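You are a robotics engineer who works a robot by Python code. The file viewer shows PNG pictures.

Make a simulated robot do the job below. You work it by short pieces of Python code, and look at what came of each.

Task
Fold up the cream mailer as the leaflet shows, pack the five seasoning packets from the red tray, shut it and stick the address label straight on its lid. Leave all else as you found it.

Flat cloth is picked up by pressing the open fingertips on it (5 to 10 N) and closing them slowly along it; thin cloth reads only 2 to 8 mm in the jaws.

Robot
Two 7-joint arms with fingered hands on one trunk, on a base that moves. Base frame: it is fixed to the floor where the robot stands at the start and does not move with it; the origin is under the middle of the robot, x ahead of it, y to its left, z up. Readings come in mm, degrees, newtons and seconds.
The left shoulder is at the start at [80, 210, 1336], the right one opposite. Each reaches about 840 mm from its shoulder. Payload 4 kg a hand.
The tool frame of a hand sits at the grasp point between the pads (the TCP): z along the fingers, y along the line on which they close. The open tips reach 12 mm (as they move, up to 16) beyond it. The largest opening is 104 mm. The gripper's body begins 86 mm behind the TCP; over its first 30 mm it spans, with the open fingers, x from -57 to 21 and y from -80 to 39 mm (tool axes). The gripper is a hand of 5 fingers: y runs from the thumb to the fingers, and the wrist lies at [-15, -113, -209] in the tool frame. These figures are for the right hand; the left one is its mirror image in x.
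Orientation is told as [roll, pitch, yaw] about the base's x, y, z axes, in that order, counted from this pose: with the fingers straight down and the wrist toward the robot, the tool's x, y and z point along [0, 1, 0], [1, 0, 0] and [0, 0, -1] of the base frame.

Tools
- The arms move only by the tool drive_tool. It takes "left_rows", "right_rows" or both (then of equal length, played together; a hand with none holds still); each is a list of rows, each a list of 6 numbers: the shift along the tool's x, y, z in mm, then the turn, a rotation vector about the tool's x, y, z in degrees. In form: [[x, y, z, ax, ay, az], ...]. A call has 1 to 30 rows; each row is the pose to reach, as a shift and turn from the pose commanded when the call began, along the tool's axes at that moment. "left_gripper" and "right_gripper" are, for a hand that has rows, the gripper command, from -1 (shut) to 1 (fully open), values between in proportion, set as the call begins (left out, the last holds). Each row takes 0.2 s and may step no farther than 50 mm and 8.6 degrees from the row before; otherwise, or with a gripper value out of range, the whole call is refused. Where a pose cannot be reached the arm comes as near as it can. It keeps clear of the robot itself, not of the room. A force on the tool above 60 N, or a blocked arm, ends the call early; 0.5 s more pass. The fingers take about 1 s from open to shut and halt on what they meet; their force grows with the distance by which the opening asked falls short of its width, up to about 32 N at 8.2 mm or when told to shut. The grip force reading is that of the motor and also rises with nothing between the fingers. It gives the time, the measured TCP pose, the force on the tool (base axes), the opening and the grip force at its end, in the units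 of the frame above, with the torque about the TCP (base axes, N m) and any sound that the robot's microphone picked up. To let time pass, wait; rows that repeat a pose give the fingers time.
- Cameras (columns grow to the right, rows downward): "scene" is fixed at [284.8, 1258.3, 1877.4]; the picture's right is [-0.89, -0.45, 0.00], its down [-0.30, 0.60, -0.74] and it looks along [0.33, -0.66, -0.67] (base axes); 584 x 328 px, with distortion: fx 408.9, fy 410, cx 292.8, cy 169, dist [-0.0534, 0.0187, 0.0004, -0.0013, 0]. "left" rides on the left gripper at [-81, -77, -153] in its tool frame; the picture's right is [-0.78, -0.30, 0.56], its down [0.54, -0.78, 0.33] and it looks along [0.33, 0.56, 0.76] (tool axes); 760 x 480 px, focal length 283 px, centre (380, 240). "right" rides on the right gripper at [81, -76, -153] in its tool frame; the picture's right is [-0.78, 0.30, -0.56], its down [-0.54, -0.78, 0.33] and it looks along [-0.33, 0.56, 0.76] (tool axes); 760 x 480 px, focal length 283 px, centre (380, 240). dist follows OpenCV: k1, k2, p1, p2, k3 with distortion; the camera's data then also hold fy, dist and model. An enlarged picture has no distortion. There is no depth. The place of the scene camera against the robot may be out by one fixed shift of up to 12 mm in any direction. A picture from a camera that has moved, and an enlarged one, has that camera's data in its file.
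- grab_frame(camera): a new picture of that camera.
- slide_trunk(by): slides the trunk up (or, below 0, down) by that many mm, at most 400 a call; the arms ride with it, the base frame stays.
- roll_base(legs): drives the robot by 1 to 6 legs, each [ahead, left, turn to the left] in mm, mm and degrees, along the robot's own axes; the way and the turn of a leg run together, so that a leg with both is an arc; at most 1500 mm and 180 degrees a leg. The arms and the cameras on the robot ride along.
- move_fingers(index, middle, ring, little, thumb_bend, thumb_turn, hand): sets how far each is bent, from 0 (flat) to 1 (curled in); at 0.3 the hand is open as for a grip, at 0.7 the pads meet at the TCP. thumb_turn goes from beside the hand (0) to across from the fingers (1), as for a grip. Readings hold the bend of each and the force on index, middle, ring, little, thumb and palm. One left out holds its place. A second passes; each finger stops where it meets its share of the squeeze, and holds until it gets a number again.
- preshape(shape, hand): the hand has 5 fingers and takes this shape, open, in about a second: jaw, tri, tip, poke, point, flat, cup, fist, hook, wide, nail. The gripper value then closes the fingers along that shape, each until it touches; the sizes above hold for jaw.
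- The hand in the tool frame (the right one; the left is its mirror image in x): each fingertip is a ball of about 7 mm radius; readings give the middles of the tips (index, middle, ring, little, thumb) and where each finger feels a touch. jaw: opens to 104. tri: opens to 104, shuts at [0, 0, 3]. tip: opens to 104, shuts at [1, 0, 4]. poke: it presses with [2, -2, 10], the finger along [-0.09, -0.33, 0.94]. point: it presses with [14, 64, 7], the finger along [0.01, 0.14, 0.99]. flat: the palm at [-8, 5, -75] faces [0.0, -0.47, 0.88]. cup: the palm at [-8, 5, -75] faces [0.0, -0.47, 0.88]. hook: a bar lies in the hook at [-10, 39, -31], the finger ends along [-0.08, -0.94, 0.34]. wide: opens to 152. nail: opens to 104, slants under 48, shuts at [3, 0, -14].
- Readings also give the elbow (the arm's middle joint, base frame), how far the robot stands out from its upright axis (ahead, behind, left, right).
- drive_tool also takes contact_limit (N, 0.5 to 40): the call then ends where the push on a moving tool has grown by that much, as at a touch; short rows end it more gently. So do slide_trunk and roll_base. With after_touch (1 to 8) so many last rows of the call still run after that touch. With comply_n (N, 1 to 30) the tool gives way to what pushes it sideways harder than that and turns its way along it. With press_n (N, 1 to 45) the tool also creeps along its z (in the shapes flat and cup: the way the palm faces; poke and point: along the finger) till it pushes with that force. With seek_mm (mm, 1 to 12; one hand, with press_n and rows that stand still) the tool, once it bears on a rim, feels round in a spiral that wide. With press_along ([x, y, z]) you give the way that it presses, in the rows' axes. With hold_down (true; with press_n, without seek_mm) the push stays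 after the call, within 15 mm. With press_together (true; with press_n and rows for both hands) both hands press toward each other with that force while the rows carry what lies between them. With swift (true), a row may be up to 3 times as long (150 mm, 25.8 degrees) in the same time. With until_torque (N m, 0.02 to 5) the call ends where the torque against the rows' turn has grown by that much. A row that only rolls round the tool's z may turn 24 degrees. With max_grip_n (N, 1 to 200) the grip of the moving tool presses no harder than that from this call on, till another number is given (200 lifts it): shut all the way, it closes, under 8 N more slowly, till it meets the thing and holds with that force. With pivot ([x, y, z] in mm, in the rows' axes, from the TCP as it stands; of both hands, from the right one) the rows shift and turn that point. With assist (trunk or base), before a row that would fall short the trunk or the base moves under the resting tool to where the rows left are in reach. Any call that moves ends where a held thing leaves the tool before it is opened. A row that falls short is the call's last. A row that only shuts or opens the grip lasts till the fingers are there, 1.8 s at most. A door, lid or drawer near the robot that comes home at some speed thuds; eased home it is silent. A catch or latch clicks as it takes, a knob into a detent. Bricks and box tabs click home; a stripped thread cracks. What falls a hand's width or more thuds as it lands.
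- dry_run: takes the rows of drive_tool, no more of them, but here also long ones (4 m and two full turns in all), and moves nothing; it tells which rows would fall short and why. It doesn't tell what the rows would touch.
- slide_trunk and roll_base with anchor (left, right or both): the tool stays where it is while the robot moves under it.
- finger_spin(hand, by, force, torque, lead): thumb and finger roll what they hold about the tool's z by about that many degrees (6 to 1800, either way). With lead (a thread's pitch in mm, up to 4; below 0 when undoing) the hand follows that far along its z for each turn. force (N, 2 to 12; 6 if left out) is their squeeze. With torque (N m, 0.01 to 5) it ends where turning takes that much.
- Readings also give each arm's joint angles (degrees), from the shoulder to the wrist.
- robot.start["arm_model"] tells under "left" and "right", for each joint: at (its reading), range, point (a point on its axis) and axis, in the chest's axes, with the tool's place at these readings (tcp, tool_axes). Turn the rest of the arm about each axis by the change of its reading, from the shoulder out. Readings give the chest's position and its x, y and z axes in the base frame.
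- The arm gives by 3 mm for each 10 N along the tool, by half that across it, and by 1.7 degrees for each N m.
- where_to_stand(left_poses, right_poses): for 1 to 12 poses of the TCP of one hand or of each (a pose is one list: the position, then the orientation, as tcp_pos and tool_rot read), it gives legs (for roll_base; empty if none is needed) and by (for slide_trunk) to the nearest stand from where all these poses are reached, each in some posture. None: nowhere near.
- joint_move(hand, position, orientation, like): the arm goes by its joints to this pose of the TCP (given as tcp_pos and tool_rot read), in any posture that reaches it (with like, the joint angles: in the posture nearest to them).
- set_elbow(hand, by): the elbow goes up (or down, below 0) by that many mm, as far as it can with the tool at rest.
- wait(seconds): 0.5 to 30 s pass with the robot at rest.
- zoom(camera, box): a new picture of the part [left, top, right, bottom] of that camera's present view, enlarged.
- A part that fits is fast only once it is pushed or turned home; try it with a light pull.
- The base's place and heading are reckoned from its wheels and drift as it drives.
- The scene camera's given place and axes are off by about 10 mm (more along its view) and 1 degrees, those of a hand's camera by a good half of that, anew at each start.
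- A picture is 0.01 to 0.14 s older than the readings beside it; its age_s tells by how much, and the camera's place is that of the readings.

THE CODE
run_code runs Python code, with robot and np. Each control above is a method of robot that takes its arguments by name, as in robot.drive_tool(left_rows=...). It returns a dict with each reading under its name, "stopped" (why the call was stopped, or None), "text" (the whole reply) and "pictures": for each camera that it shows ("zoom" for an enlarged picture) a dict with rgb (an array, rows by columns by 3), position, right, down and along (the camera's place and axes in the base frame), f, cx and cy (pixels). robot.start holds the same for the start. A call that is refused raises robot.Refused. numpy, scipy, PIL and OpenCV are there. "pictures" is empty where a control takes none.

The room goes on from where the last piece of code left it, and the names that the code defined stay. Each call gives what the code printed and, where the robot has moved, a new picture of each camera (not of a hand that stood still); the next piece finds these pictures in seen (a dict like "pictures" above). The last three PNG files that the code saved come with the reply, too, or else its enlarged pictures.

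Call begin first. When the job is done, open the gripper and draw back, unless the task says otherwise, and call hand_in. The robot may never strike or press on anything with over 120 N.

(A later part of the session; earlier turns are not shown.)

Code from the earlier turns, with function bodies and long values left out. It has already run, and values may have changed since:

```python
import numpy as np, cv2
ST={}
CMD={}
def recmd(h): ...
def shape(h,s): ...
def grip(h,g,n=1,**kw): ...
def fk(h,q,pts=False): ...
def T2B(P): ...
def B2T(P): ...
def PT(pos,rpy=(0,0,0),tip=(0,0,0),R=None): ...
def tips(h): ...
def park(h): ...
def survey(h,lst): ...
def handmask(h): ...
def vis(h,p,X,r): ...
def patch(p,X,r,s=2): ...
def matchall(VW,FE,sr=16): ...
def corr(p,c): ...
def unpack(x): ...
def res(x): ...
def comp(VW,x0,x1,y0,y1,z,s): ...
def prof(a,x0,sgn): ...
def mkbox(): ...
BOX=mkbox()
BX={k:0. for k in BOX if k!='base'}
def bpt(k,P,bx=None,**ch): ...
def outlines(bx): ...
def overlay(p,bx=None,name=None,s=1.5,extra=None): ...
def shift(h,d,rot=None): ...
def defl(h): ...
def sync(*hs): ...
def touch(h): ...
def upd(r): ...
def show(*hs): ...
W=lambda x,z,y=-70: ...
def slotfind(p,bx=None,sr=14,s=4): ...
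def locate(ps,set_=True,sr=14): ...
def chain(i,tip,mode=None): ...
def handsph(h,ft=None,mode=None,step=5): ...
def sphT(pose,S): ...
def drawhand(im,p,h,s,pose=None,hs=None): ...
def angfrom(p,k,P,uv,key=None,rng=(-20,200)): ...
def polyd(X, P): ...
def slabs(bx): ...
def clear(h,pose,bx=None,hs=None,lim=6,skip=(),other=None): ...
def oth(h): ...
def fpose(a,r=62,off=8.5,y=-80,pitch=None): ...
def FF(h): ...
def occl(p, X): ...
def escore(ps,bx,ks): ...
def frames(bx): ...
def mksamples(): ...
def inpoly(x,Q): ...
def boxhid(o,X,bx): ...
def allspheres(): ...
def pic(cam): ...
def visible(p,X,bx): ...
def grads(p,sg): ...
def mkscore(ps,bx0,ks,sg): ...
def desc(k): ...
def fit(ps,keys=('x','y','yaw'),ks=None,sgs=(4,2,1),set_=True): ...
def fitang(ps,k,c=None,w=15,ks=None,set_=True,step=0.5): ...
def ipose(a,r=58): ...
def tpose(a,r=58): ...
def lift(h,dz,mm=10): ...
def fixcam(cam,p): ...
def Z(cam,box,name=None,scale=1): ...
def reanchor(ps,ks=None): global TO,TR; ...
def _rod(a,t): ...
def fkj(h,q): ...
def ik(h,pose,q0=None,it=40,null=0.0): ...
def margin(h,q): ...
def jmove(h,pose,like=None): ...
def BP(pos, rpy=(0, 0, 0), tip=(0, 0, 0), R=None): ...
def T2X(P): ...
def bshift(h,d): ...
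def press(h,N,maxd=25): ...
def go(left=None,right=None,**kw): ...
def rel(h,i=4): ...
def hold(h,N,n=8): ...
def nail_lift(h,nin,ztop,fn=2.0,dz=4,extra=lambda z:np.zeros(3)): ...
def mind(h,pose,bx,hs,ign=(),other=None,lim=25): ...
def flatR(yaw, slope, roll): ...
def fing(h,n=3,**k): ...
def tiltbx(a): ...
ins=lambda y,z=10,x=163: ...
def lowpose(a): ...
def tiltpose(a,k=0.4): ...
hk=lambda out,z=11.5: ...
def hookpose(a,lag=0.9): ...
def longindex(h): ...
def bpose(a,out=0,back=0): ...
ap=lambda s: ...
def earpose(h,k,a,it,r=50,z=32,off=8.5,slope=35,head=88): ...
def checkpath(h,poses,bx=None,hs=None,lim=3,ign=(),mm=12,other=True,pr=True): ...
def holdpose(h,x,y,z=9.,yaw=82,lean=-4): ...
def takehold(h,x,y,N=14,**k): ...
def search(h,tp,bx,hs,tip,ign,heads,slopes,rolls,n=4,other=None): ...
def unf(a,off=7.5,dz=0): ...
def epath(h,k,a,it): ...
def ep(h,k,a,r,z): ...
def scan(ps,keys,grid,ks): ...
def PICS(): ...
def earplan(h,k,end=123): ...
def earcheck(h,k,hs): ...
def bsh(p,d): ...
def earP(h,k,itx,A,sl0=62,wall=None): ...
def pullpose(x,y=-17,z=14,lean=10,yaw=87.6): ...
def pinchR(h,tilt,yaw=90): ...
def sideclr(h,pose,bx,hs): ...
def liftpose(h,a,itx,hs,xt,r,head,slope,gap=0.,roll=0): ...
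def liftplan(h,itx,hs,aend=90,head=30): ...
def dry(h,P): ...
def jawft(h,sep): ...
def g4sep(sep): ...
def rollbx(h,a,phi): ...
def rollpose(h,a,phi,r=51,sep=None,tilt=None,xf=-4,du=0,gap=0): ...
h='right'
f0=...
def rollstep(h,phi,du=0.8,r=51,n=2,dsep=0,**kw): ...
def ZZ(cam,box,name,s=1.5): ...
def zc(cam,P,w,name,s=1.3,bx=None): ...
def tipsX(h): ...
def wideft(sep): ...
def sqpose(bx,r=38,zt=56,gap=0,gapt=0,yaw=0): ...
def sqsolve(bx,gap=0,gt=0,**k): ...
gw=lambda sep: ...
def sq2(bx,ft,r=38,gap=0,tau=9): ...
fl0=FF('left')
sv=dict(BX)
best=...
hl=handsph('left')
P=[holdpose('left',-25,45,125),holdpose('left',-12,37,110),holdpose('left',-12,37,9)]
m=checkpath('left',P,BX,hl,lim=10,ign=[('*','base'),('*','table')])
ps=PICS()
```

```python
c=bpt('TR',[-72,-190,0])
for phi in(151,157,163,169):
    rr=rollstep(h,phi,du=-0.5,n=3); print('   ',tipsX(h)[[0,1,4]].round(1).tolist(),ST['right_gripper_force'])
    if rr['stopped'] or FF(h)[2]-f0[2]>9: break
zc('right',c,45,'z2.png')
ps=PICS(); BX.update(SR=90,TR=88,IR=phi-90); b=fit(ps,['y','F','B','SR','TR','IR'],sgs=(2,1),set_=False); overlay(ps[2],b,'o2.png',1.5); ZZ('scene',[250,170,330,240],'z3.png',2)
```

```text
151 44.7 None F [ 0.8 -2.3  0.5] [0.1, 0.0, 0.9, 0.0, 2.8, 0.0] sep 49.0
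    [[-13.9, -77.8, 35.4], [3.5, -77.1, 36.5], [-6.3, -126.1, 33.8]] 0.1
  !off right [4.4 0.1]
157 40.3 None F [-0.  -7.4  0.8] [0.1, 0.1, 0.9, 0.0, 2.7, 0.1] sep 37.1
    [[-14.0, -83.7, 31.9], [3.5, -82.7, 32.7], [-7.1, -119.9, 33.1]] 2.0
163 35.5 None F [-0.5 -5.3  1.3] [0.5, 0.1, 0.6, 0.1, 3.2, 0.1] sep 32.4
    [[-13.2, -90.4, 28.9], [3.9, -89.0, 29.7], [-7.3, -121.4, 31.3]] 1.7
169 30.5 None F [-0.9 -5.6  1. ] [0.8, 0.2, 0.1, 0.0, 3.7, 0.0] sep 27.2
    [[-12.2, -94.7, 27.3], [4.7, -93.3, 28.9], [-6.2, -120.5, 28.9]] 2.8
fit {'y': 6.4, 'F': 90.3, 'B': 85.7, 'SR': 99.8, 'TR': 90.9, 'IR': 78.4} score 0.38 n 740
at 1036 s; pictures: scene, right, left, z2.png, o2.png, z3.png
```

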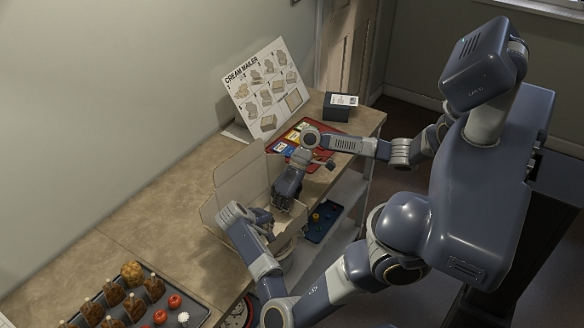

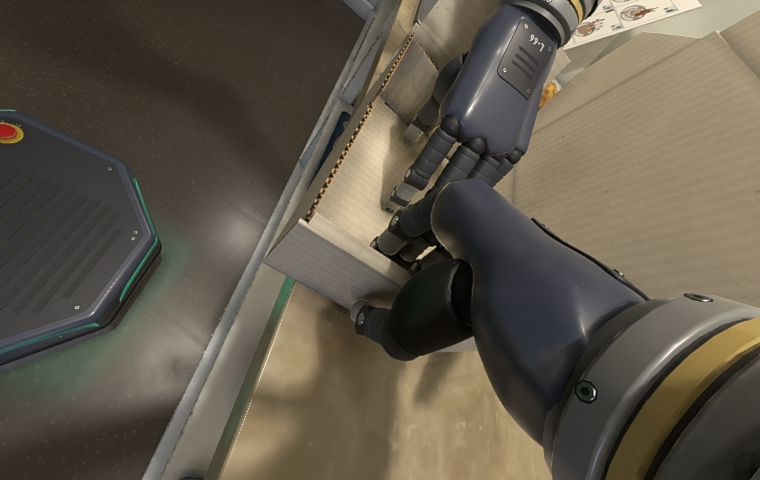

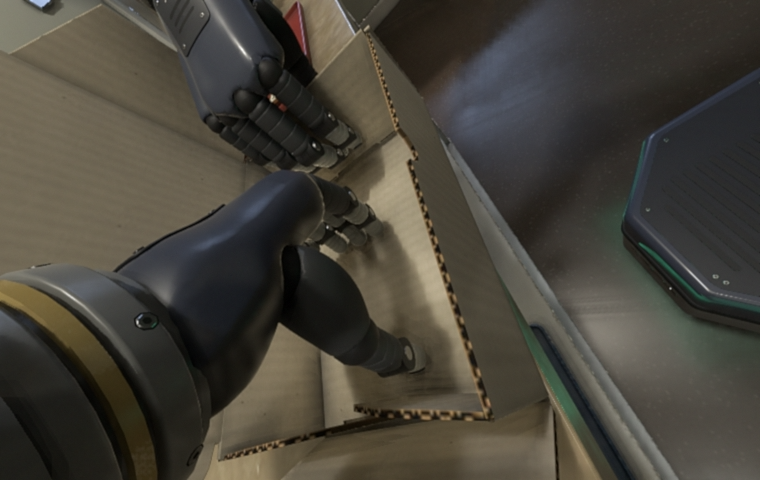

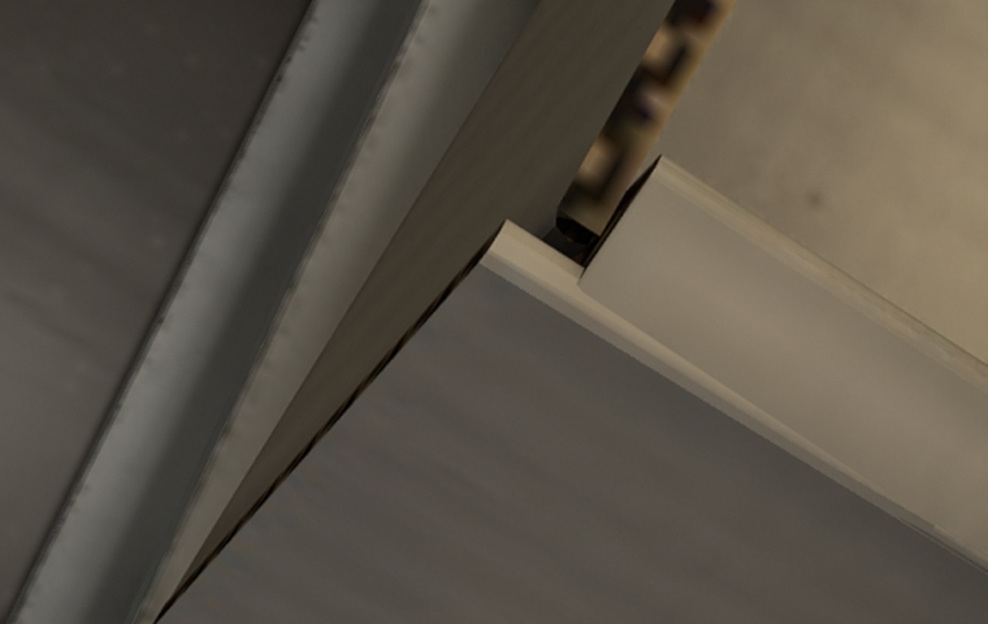

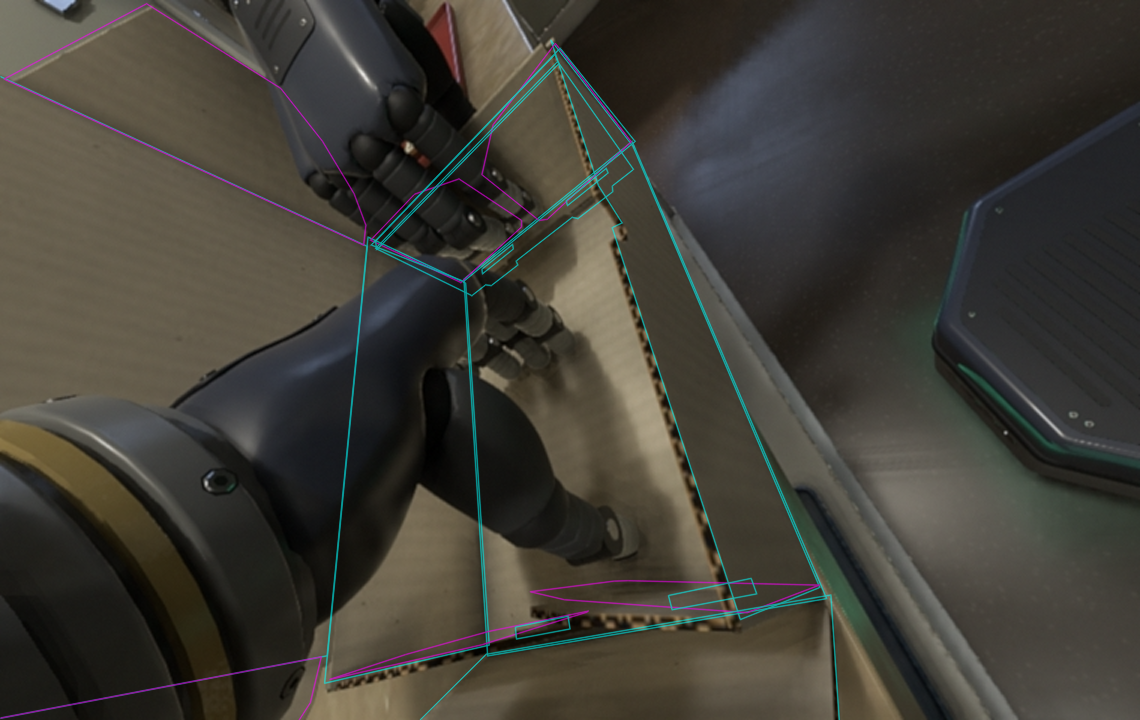

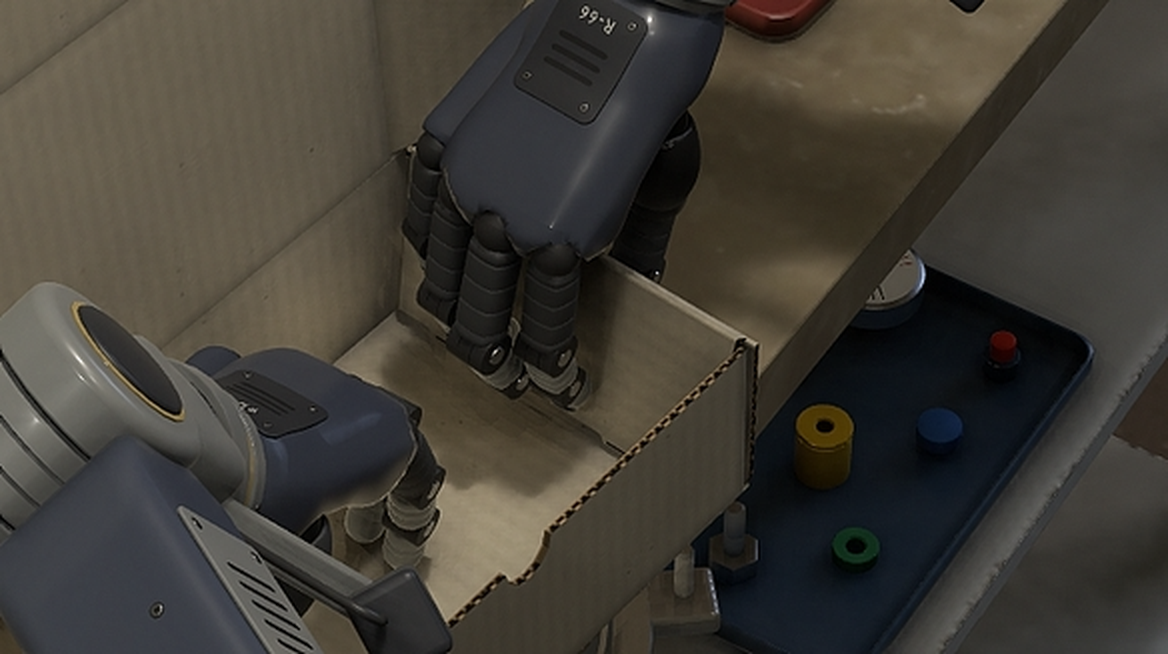

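```python
BX.update(SR=90,TR=88,IR=80); fit(ps,['x','y','yaw'],sgs=(2,1)); 
for phi,ds in((174,0),(179,0),(180,-4)):
    rr=rollstep(h,phi,du=0.3,n=3,dsep=ds); print('   ',tipsX(h)[[0,1,4]].round(1).tolist(),ST['right_gripper_force'],[l for l in rr['text'].split('\n') if 'sound' in l or 'click' in l])
    if rr['stopped'] or FF(h)[2]-f0[2]>9: break
ps=PICS(); BX.update(SR=90,TR=90,IR=90); overlay(ps[2],BX,'o2.png',1.5); ZZ('left',[280,60,460,200],'z2.png',1.5); ZZ('scene',[250,170,330,240],'z3.png',2)
```

```text
fit {'x': -79.9, 'y': 7.5, 'yaw': -7.0} score 0.38 n 790
174 27.0 None F [-1.9 -7.   2.9] [0.7, 0.2, 0.1, 0.0, 4.5, 0.0] sep 28.1
    [[-13.8, -98.7, 25.8], [3.3, -97.2, 25.4], [-6.7, -125.3, 25.9]] 2.5 []
  !off right [4.1 0.4]
179 22.6 None F [-1.3 -6.5  0.5] [2.2, 0.5, 0.8, 0.0, 8.0, 0.0] sep 21.8
    [[-12.9, -104.2, 25.6], [4.7, -102.3, 25.8], [-6.2, -124.1, 27.1]] 10.6 []
  !off right [4.4 0.5]
180 21.7 None F [-0.6 -6.   0.6] [7.2, 3.0, 2.8, 0.0, 18.1, 0.0] sep 19.5
    [[-12.3, -105.8, 26.3], [4.5, -103.8, 27.2], [-6.8, -123.4, 27.3]] 17.9 []
at 1040 s; pictures: scene, right, o2.png, z2.png, z3.png
```

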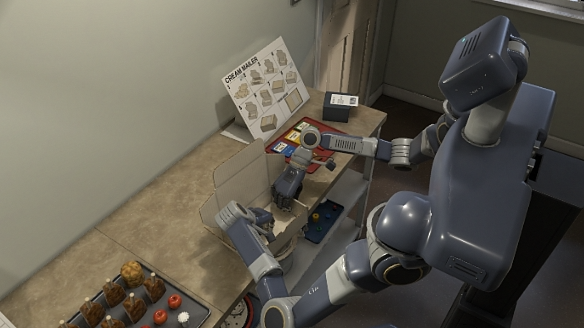

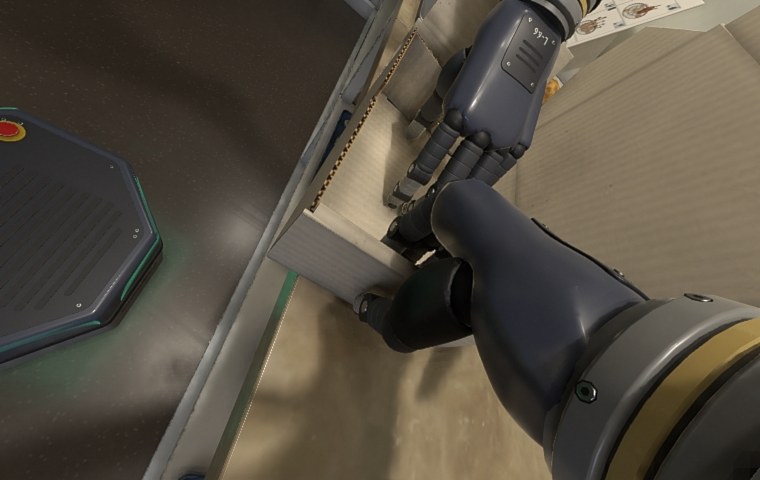

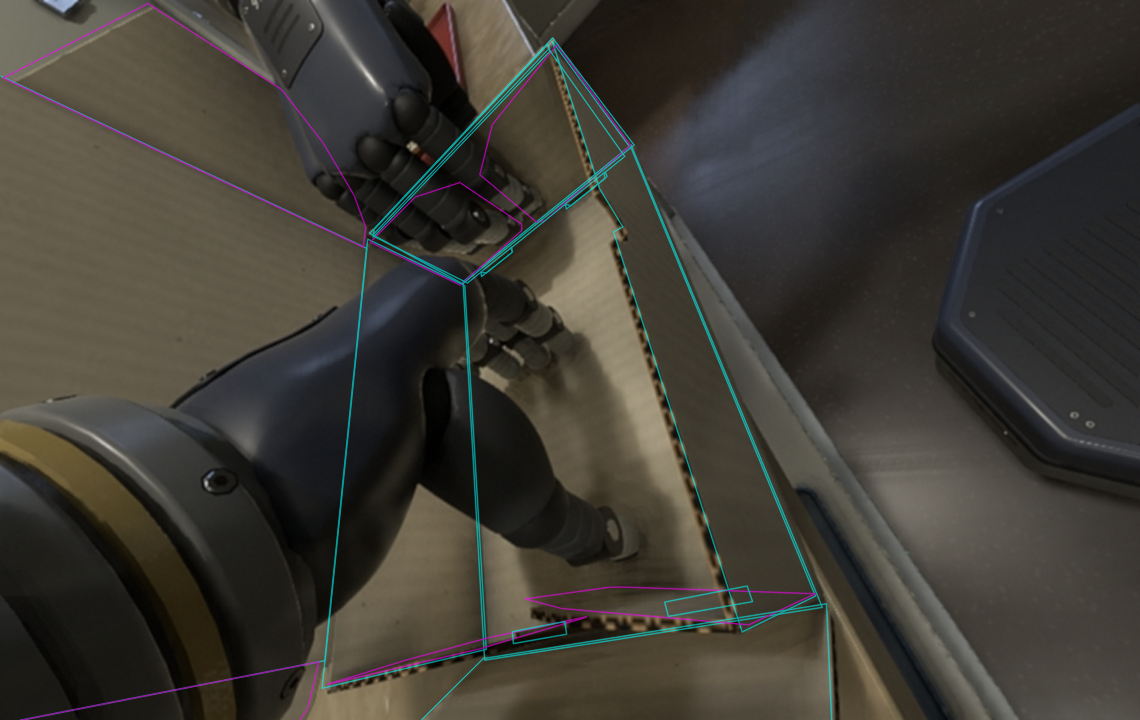

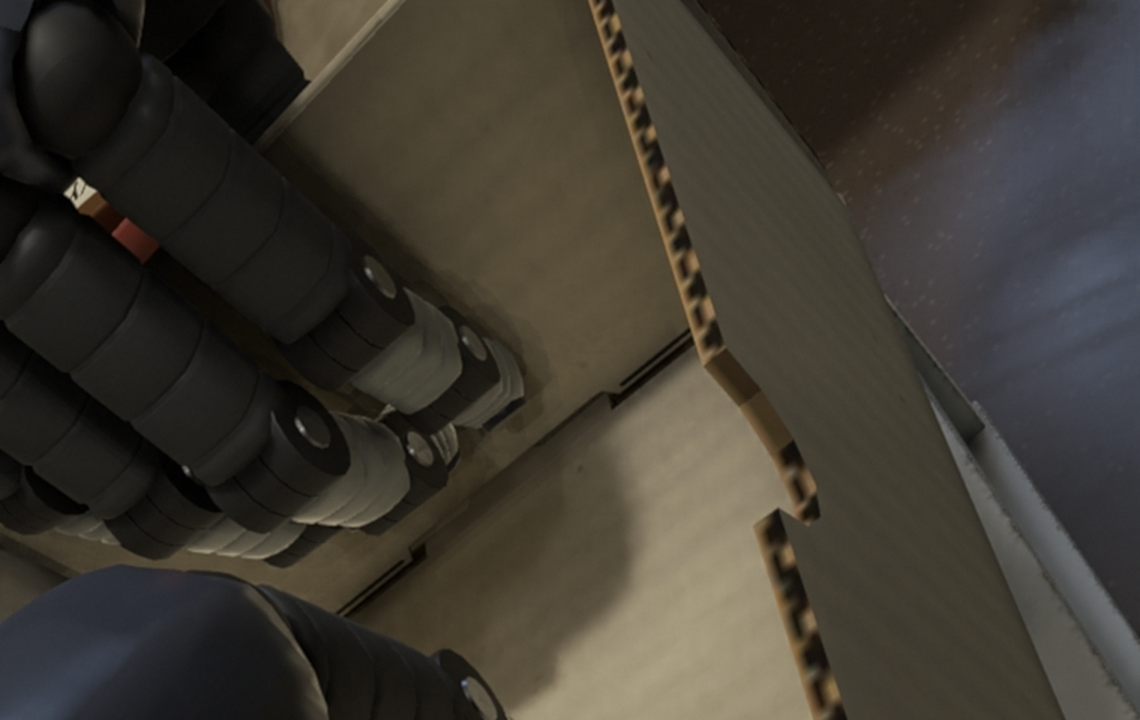

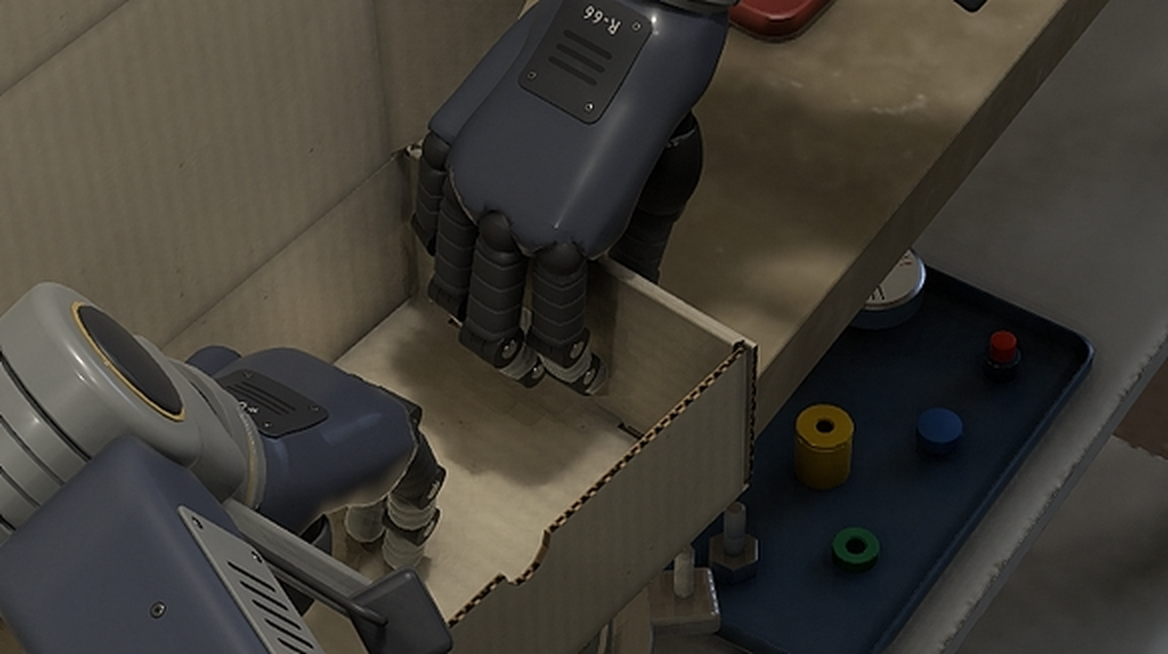

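```python
print(rr['text'][-900:])
rr=go(right=bsh(CMD[h],[0,-1.0,-6]),mm=1.5,hold=3); print((FF(h)-f0).round(1),ST[h+'_finger forces'],tipsX(h)[[0,1,4]].round(1).tolist(),[k for k in rr if 'sound' in k or 'heard' in k])
ZZ('left',[320,100,430,190],'z1.png',1.5)
rr=go(right=bsh(CMD[h],[0,0,4]),right_gripper=g4sep(23),hold=3); print((FF(h)-f0).round(1),ST[h+'_finger forces'],tipsX(h)[[0,1,4]].round(1).tolist())
rr=go(right=bsh(CMD[h],[0,3,0]),right_gripper=g4sep(29),hold=3); print((FF(h)-f0).round(1),ST[h+'_finger forces'],tipsX(h)[[0,1,4]].round(1).tolist())
ZZ('left',[320,100,430,190],'z2.png',1.5)
```

```text
3]
right_wrist_force: [-0.7, -4.4, 1.5]
right_mean force: [-1.08, -5.25, 0.83]
right_torque: [-0.04, 0.01, 0.04]
right_width: 8.1
right_gripper_force: 17.9
right_shape: jaw
right_bend: [0.7, 0.7, 0.7, 0.7, 0.66, 1.0]
right_finger forces: [7.2, 3.0, 2.8, 0.0, 18.1, 0.0]
right_fingertips: [[5.6, 7.2, 3.1], [-11.2, 9.0, 2.2], [-27.1, 7.9, 0.2], [-43.5, 10.2, -12.2], [0.2, -10.5, 2.2]]
right_touch: [[5.5, 4.1, 2.5], [-10.4, 4.1, 1.5], [-27.1, 3.3, 0.3], -, [0.2, -5.9, 2.5]]
right_joint angles: [31.9, 41.3, -61.0, 74.2, 66.9, -76.6, -60.4]
right_elbow: [416.6, 245.1, 1052.7]
right joints allow a turn about the tool's z of: [160.0, -120.0]
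trunk travel left (down, up): [-660.0, 180.0]
robot x, y, heading: [216.4, 595.7, -5.8]
stands out: [565.0, 270.0, 402.0, 401.0]
chest position: [218.1, 592.2, 1283.6]
chest axes: [[0.9949, -0.1013, -0.0006], [0.1013, 0.9949, 0.0006], [0.0006, -0.0007, 1.0]]
  !off right [7.5 0.4]
[-0.6 -4.8 11.2] [8.1, 3.5, 3.1, 0.0, 19.1, 0.0] [[-13.9, -105.0, 23.4], [4.0, -103.4, 24.2], [-7.3, -122.9, 24.2]] []
  !off right [4.1 0.3]
[ 0.2 -1.9  1.4] [2.1, 0.6, 0.5, 0.8, 6.0, 0.0] [[-13.7, -103.7, 23.6], [3.0, -103.2, 23.5], [-8.4, -123.3, 23.5]]
[-0.5 -0.8  0.5] [0.4, 0.3, 0.1, 0.0, 0.8, 0.1] [[-13.0, -97.1, 21.8], [4.4, -96.1, 22.1], [-7.2, -126.1, 21.5]]
at 1045 s; pictures: scene, right, z1.png, z2.png
```

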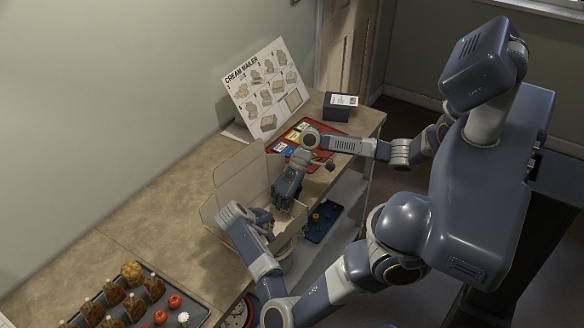

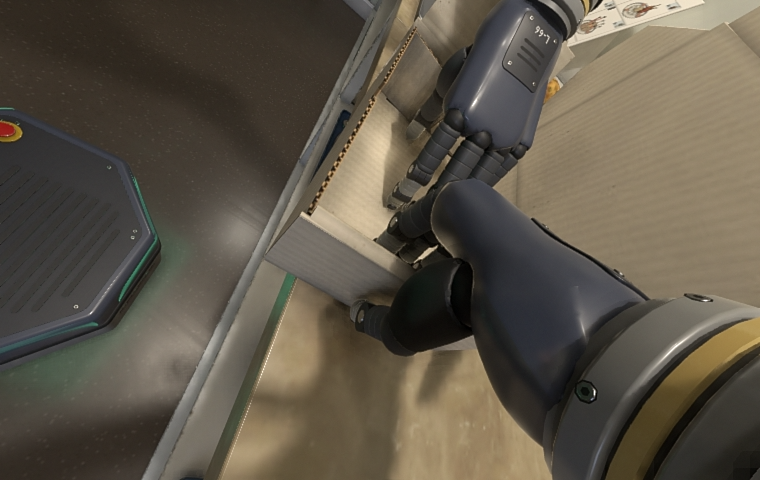

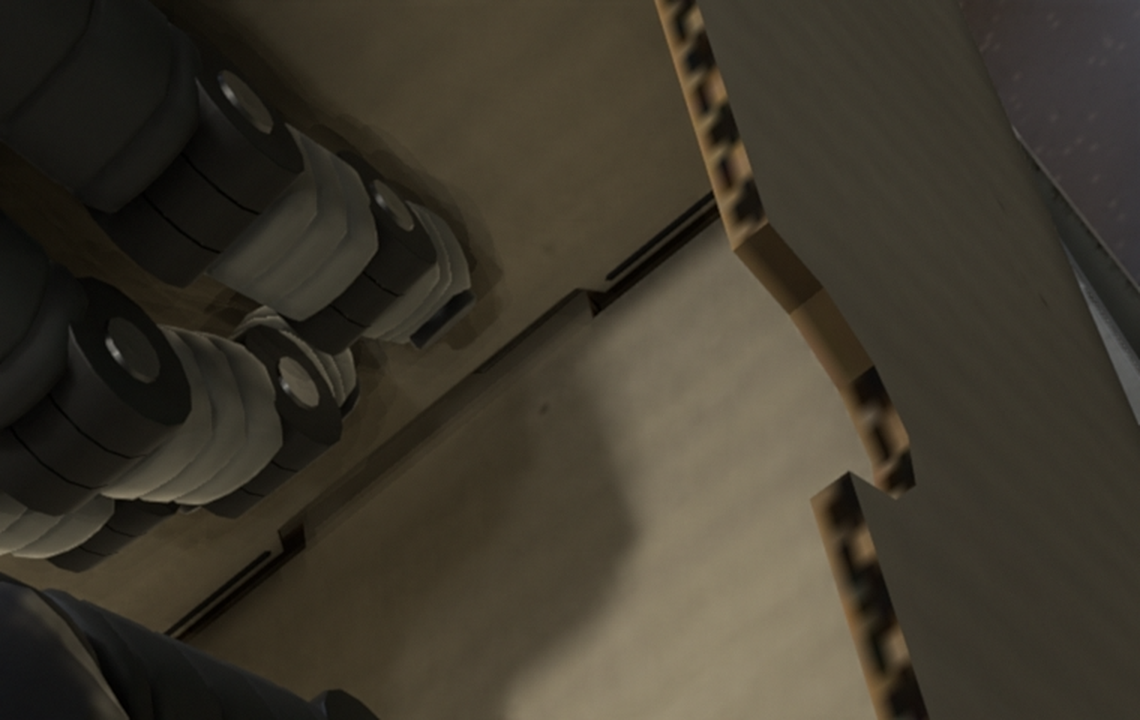

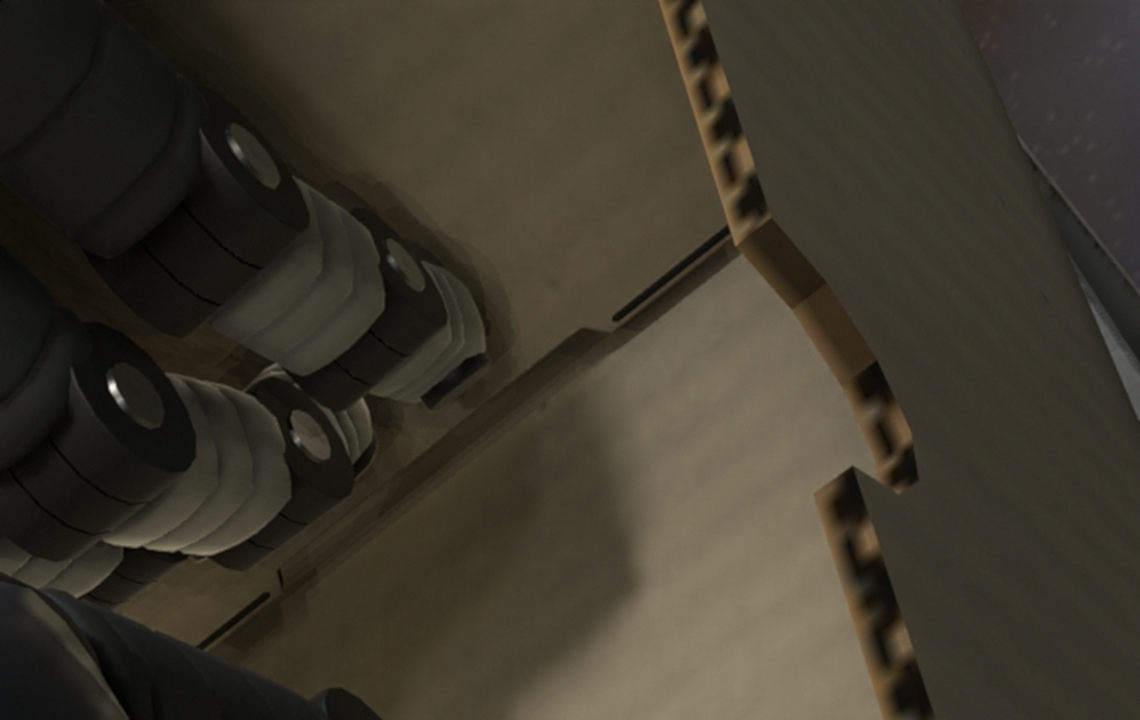

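```python
for sp,dy in((37,4),(47,4),(57,2)):
    go(right=bsh(CMD[h],[0,dy,2]),right_gripper=g4sep(sp),hold=2); print(sp,ST[h+'_finger forces'],tipsX(h)[[0,4]].round(1).tolist())
go(right=bsh(CMD[h],[0,-3,25]),mm=6); go(right=bsh(CMD[h],[-10,-10,75]),mm=15,hold=1)
for s in('tri','tip'):
    shape(h,s); grip(h,-0.3,3); print(s,ST['right_fingertips'],ST['right_bend'])
ps=PICS(); BX.update(SR=86,TR=50,IR=105); fit(ps,['x','y','yaw'],sgs=(2,1)); fit(ps,['F','B','SR','TR','IR'],sgs=(3,2,1)); overlay(ps[2],BX,'o2.png',1.5); overlay(ps[0],BX,'o0.png',1.5); zc('right',bpt('TR',[-72,-190,0]),40,'z2.png')
```

```text
!off right [4.4 0.5]
37 [1.2, 0.1, 0.0, 0.0, 7.5, 0.1] [[-10.8, -92.9, 24.3], [-6.5, -124.1, 26.4]]
47 [0.0, 0.4, 0.1, 0.0, 1.6, 0.0] [[-13.4, -81.3, 25.0], [-8.0, -125.2, 24.4]]
57 [0.1, 0.2, 0.0, 0.1, 0.1, 0.0] [[-13.7, -71.2, 26.9], [-6.8, -130.5, 29.5]]
  !off right [4.  0.5]
tri [[8.3, 26.3, 4.8], [-8.5, 25.4, 4.0], [-25.3, -6.8, -55.1], [-36.2, -8.0, -61.1], [0.6, -26.0, 3.0]] [0.56, 0.56, 0.95, 0.96, 0.55, 1.0]
tip [[0.1, 24.4, 4.2], [-8.9, -3.8, -46.9], [-25.3, -6.8, -55.1], [-36.4, -8.1, -61.6], [0.2, -26.1, 3.0]] [0.56, 0.93, 0.95, 0.96, 0.56, 1.0]
fit {'x': -80.3, 'y': 7.3, 'yaw': -7.1} score 0.33 n 966
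fit {'F': 91.8, 'B': 86.6, 'SR': 86.4, 'TR': 25.0, 'IR': 107.1} score 0.47 n 918
at 1058 s; pictures: scene, right, o2.png, o0.png, z2.png
```

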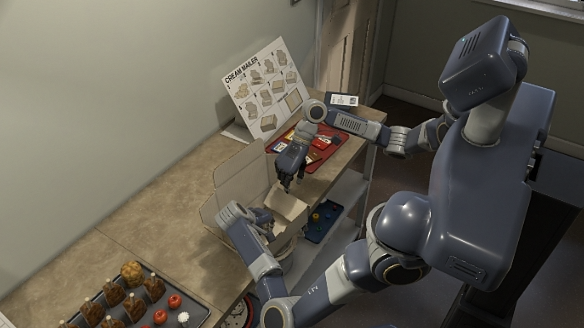

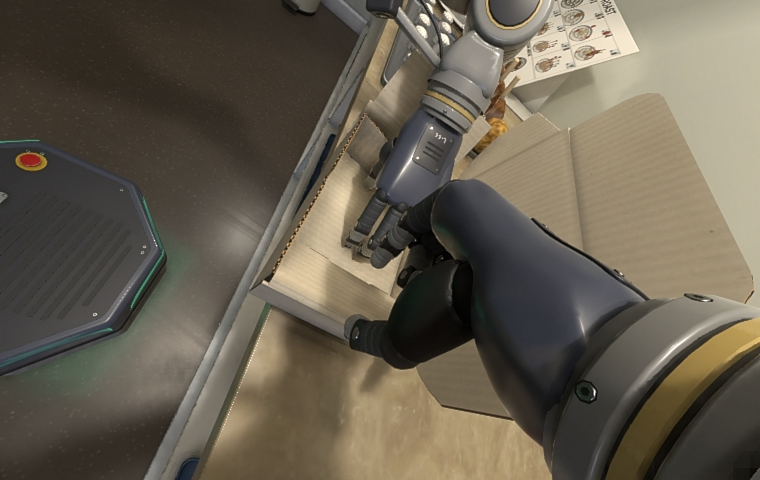

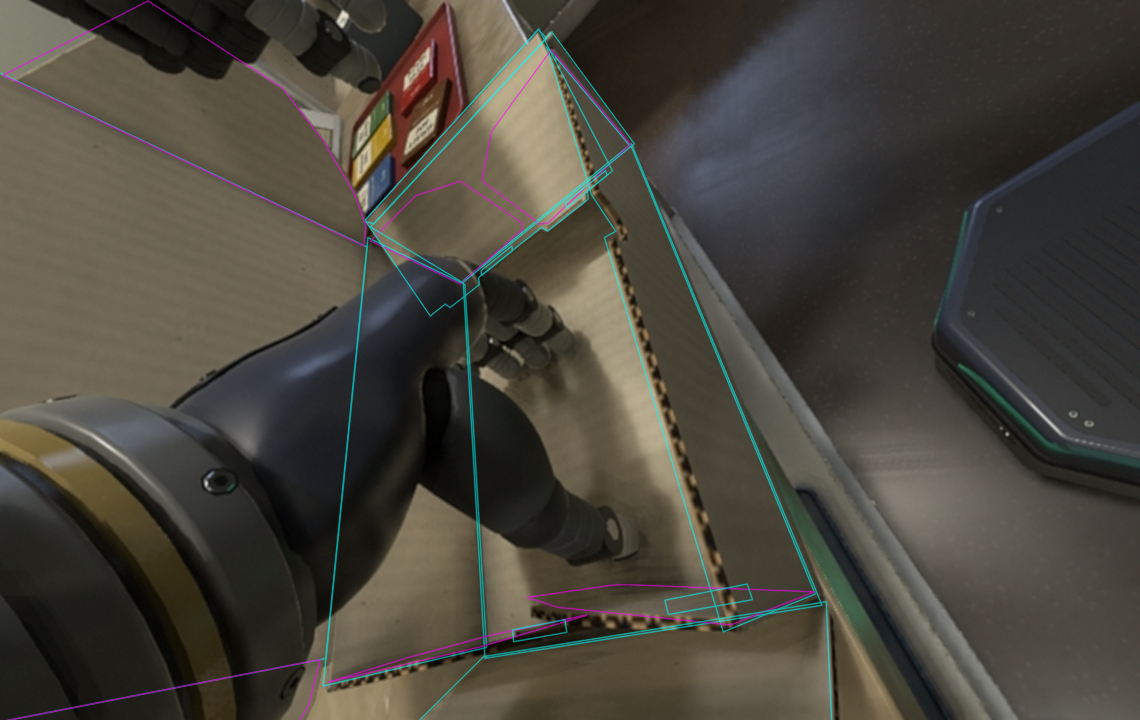

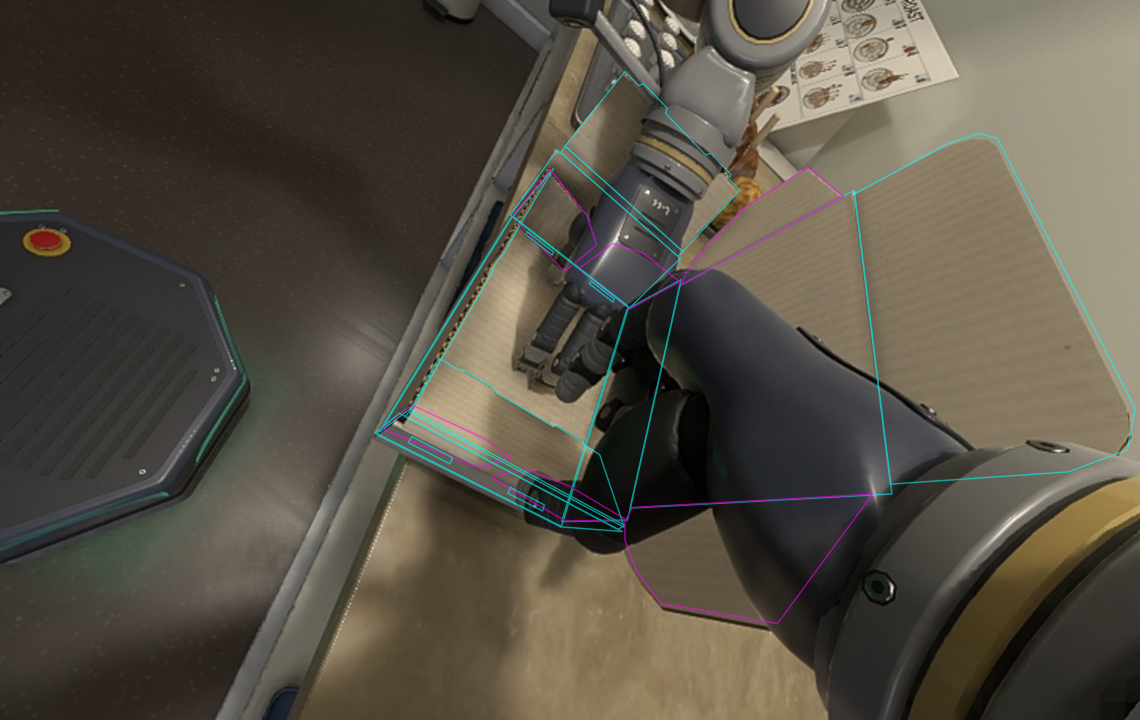

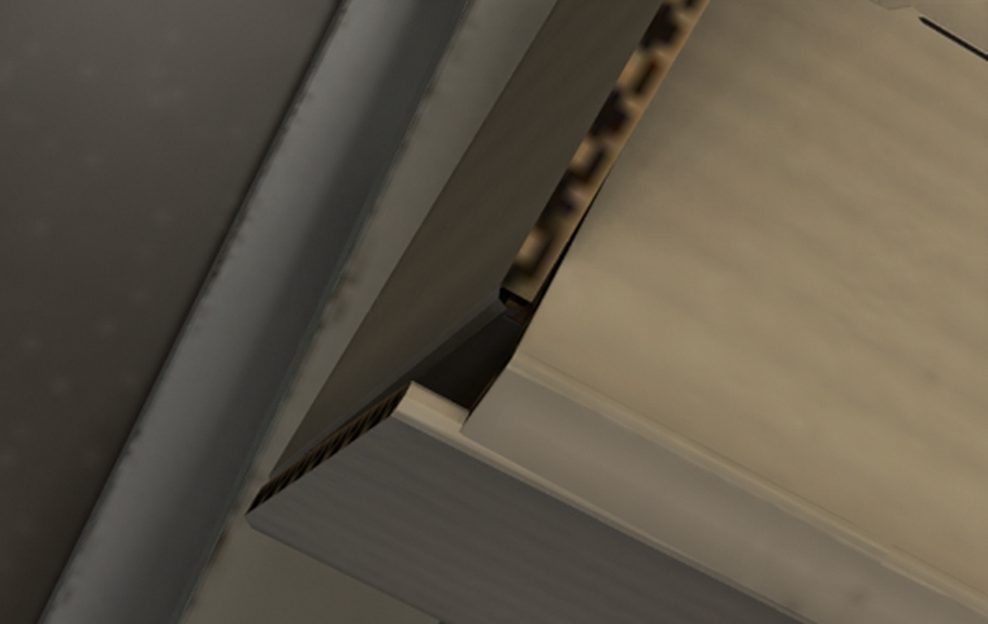

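```python
shape(h,'poke'); upd(robot.wait(seconds=.5)); print(ST['right_fingertips']); pk=np.array(ST['right_fingertips'][0]); hsK=handsph(h)
c=bpt('TR',[-72,-192,0]); BX.update(TR=40,IR=92,F=90)
za=zc('right',c,25,'z1.png',1.3); zb=zc('left',c,25,'z2.png',1.3)
overlay(za,BX,'z1.png',1.3); overlay(zb,BX,'z2.png',1.3); print(za['rgb'].shape,zb['rgb'].shape)
```

```text
[[2.7, 4.2, 4.2], [-9.4, -5.4, -44.3], [-24.9, -6.7, -55.4], [-38.1, -8.7, -60.5], [6.1, -2.7, -41.0]]
(480, 760, 3) (480, 760, 3)
at 1060 s; pictures: scene, right, z1.png, z2.png
```

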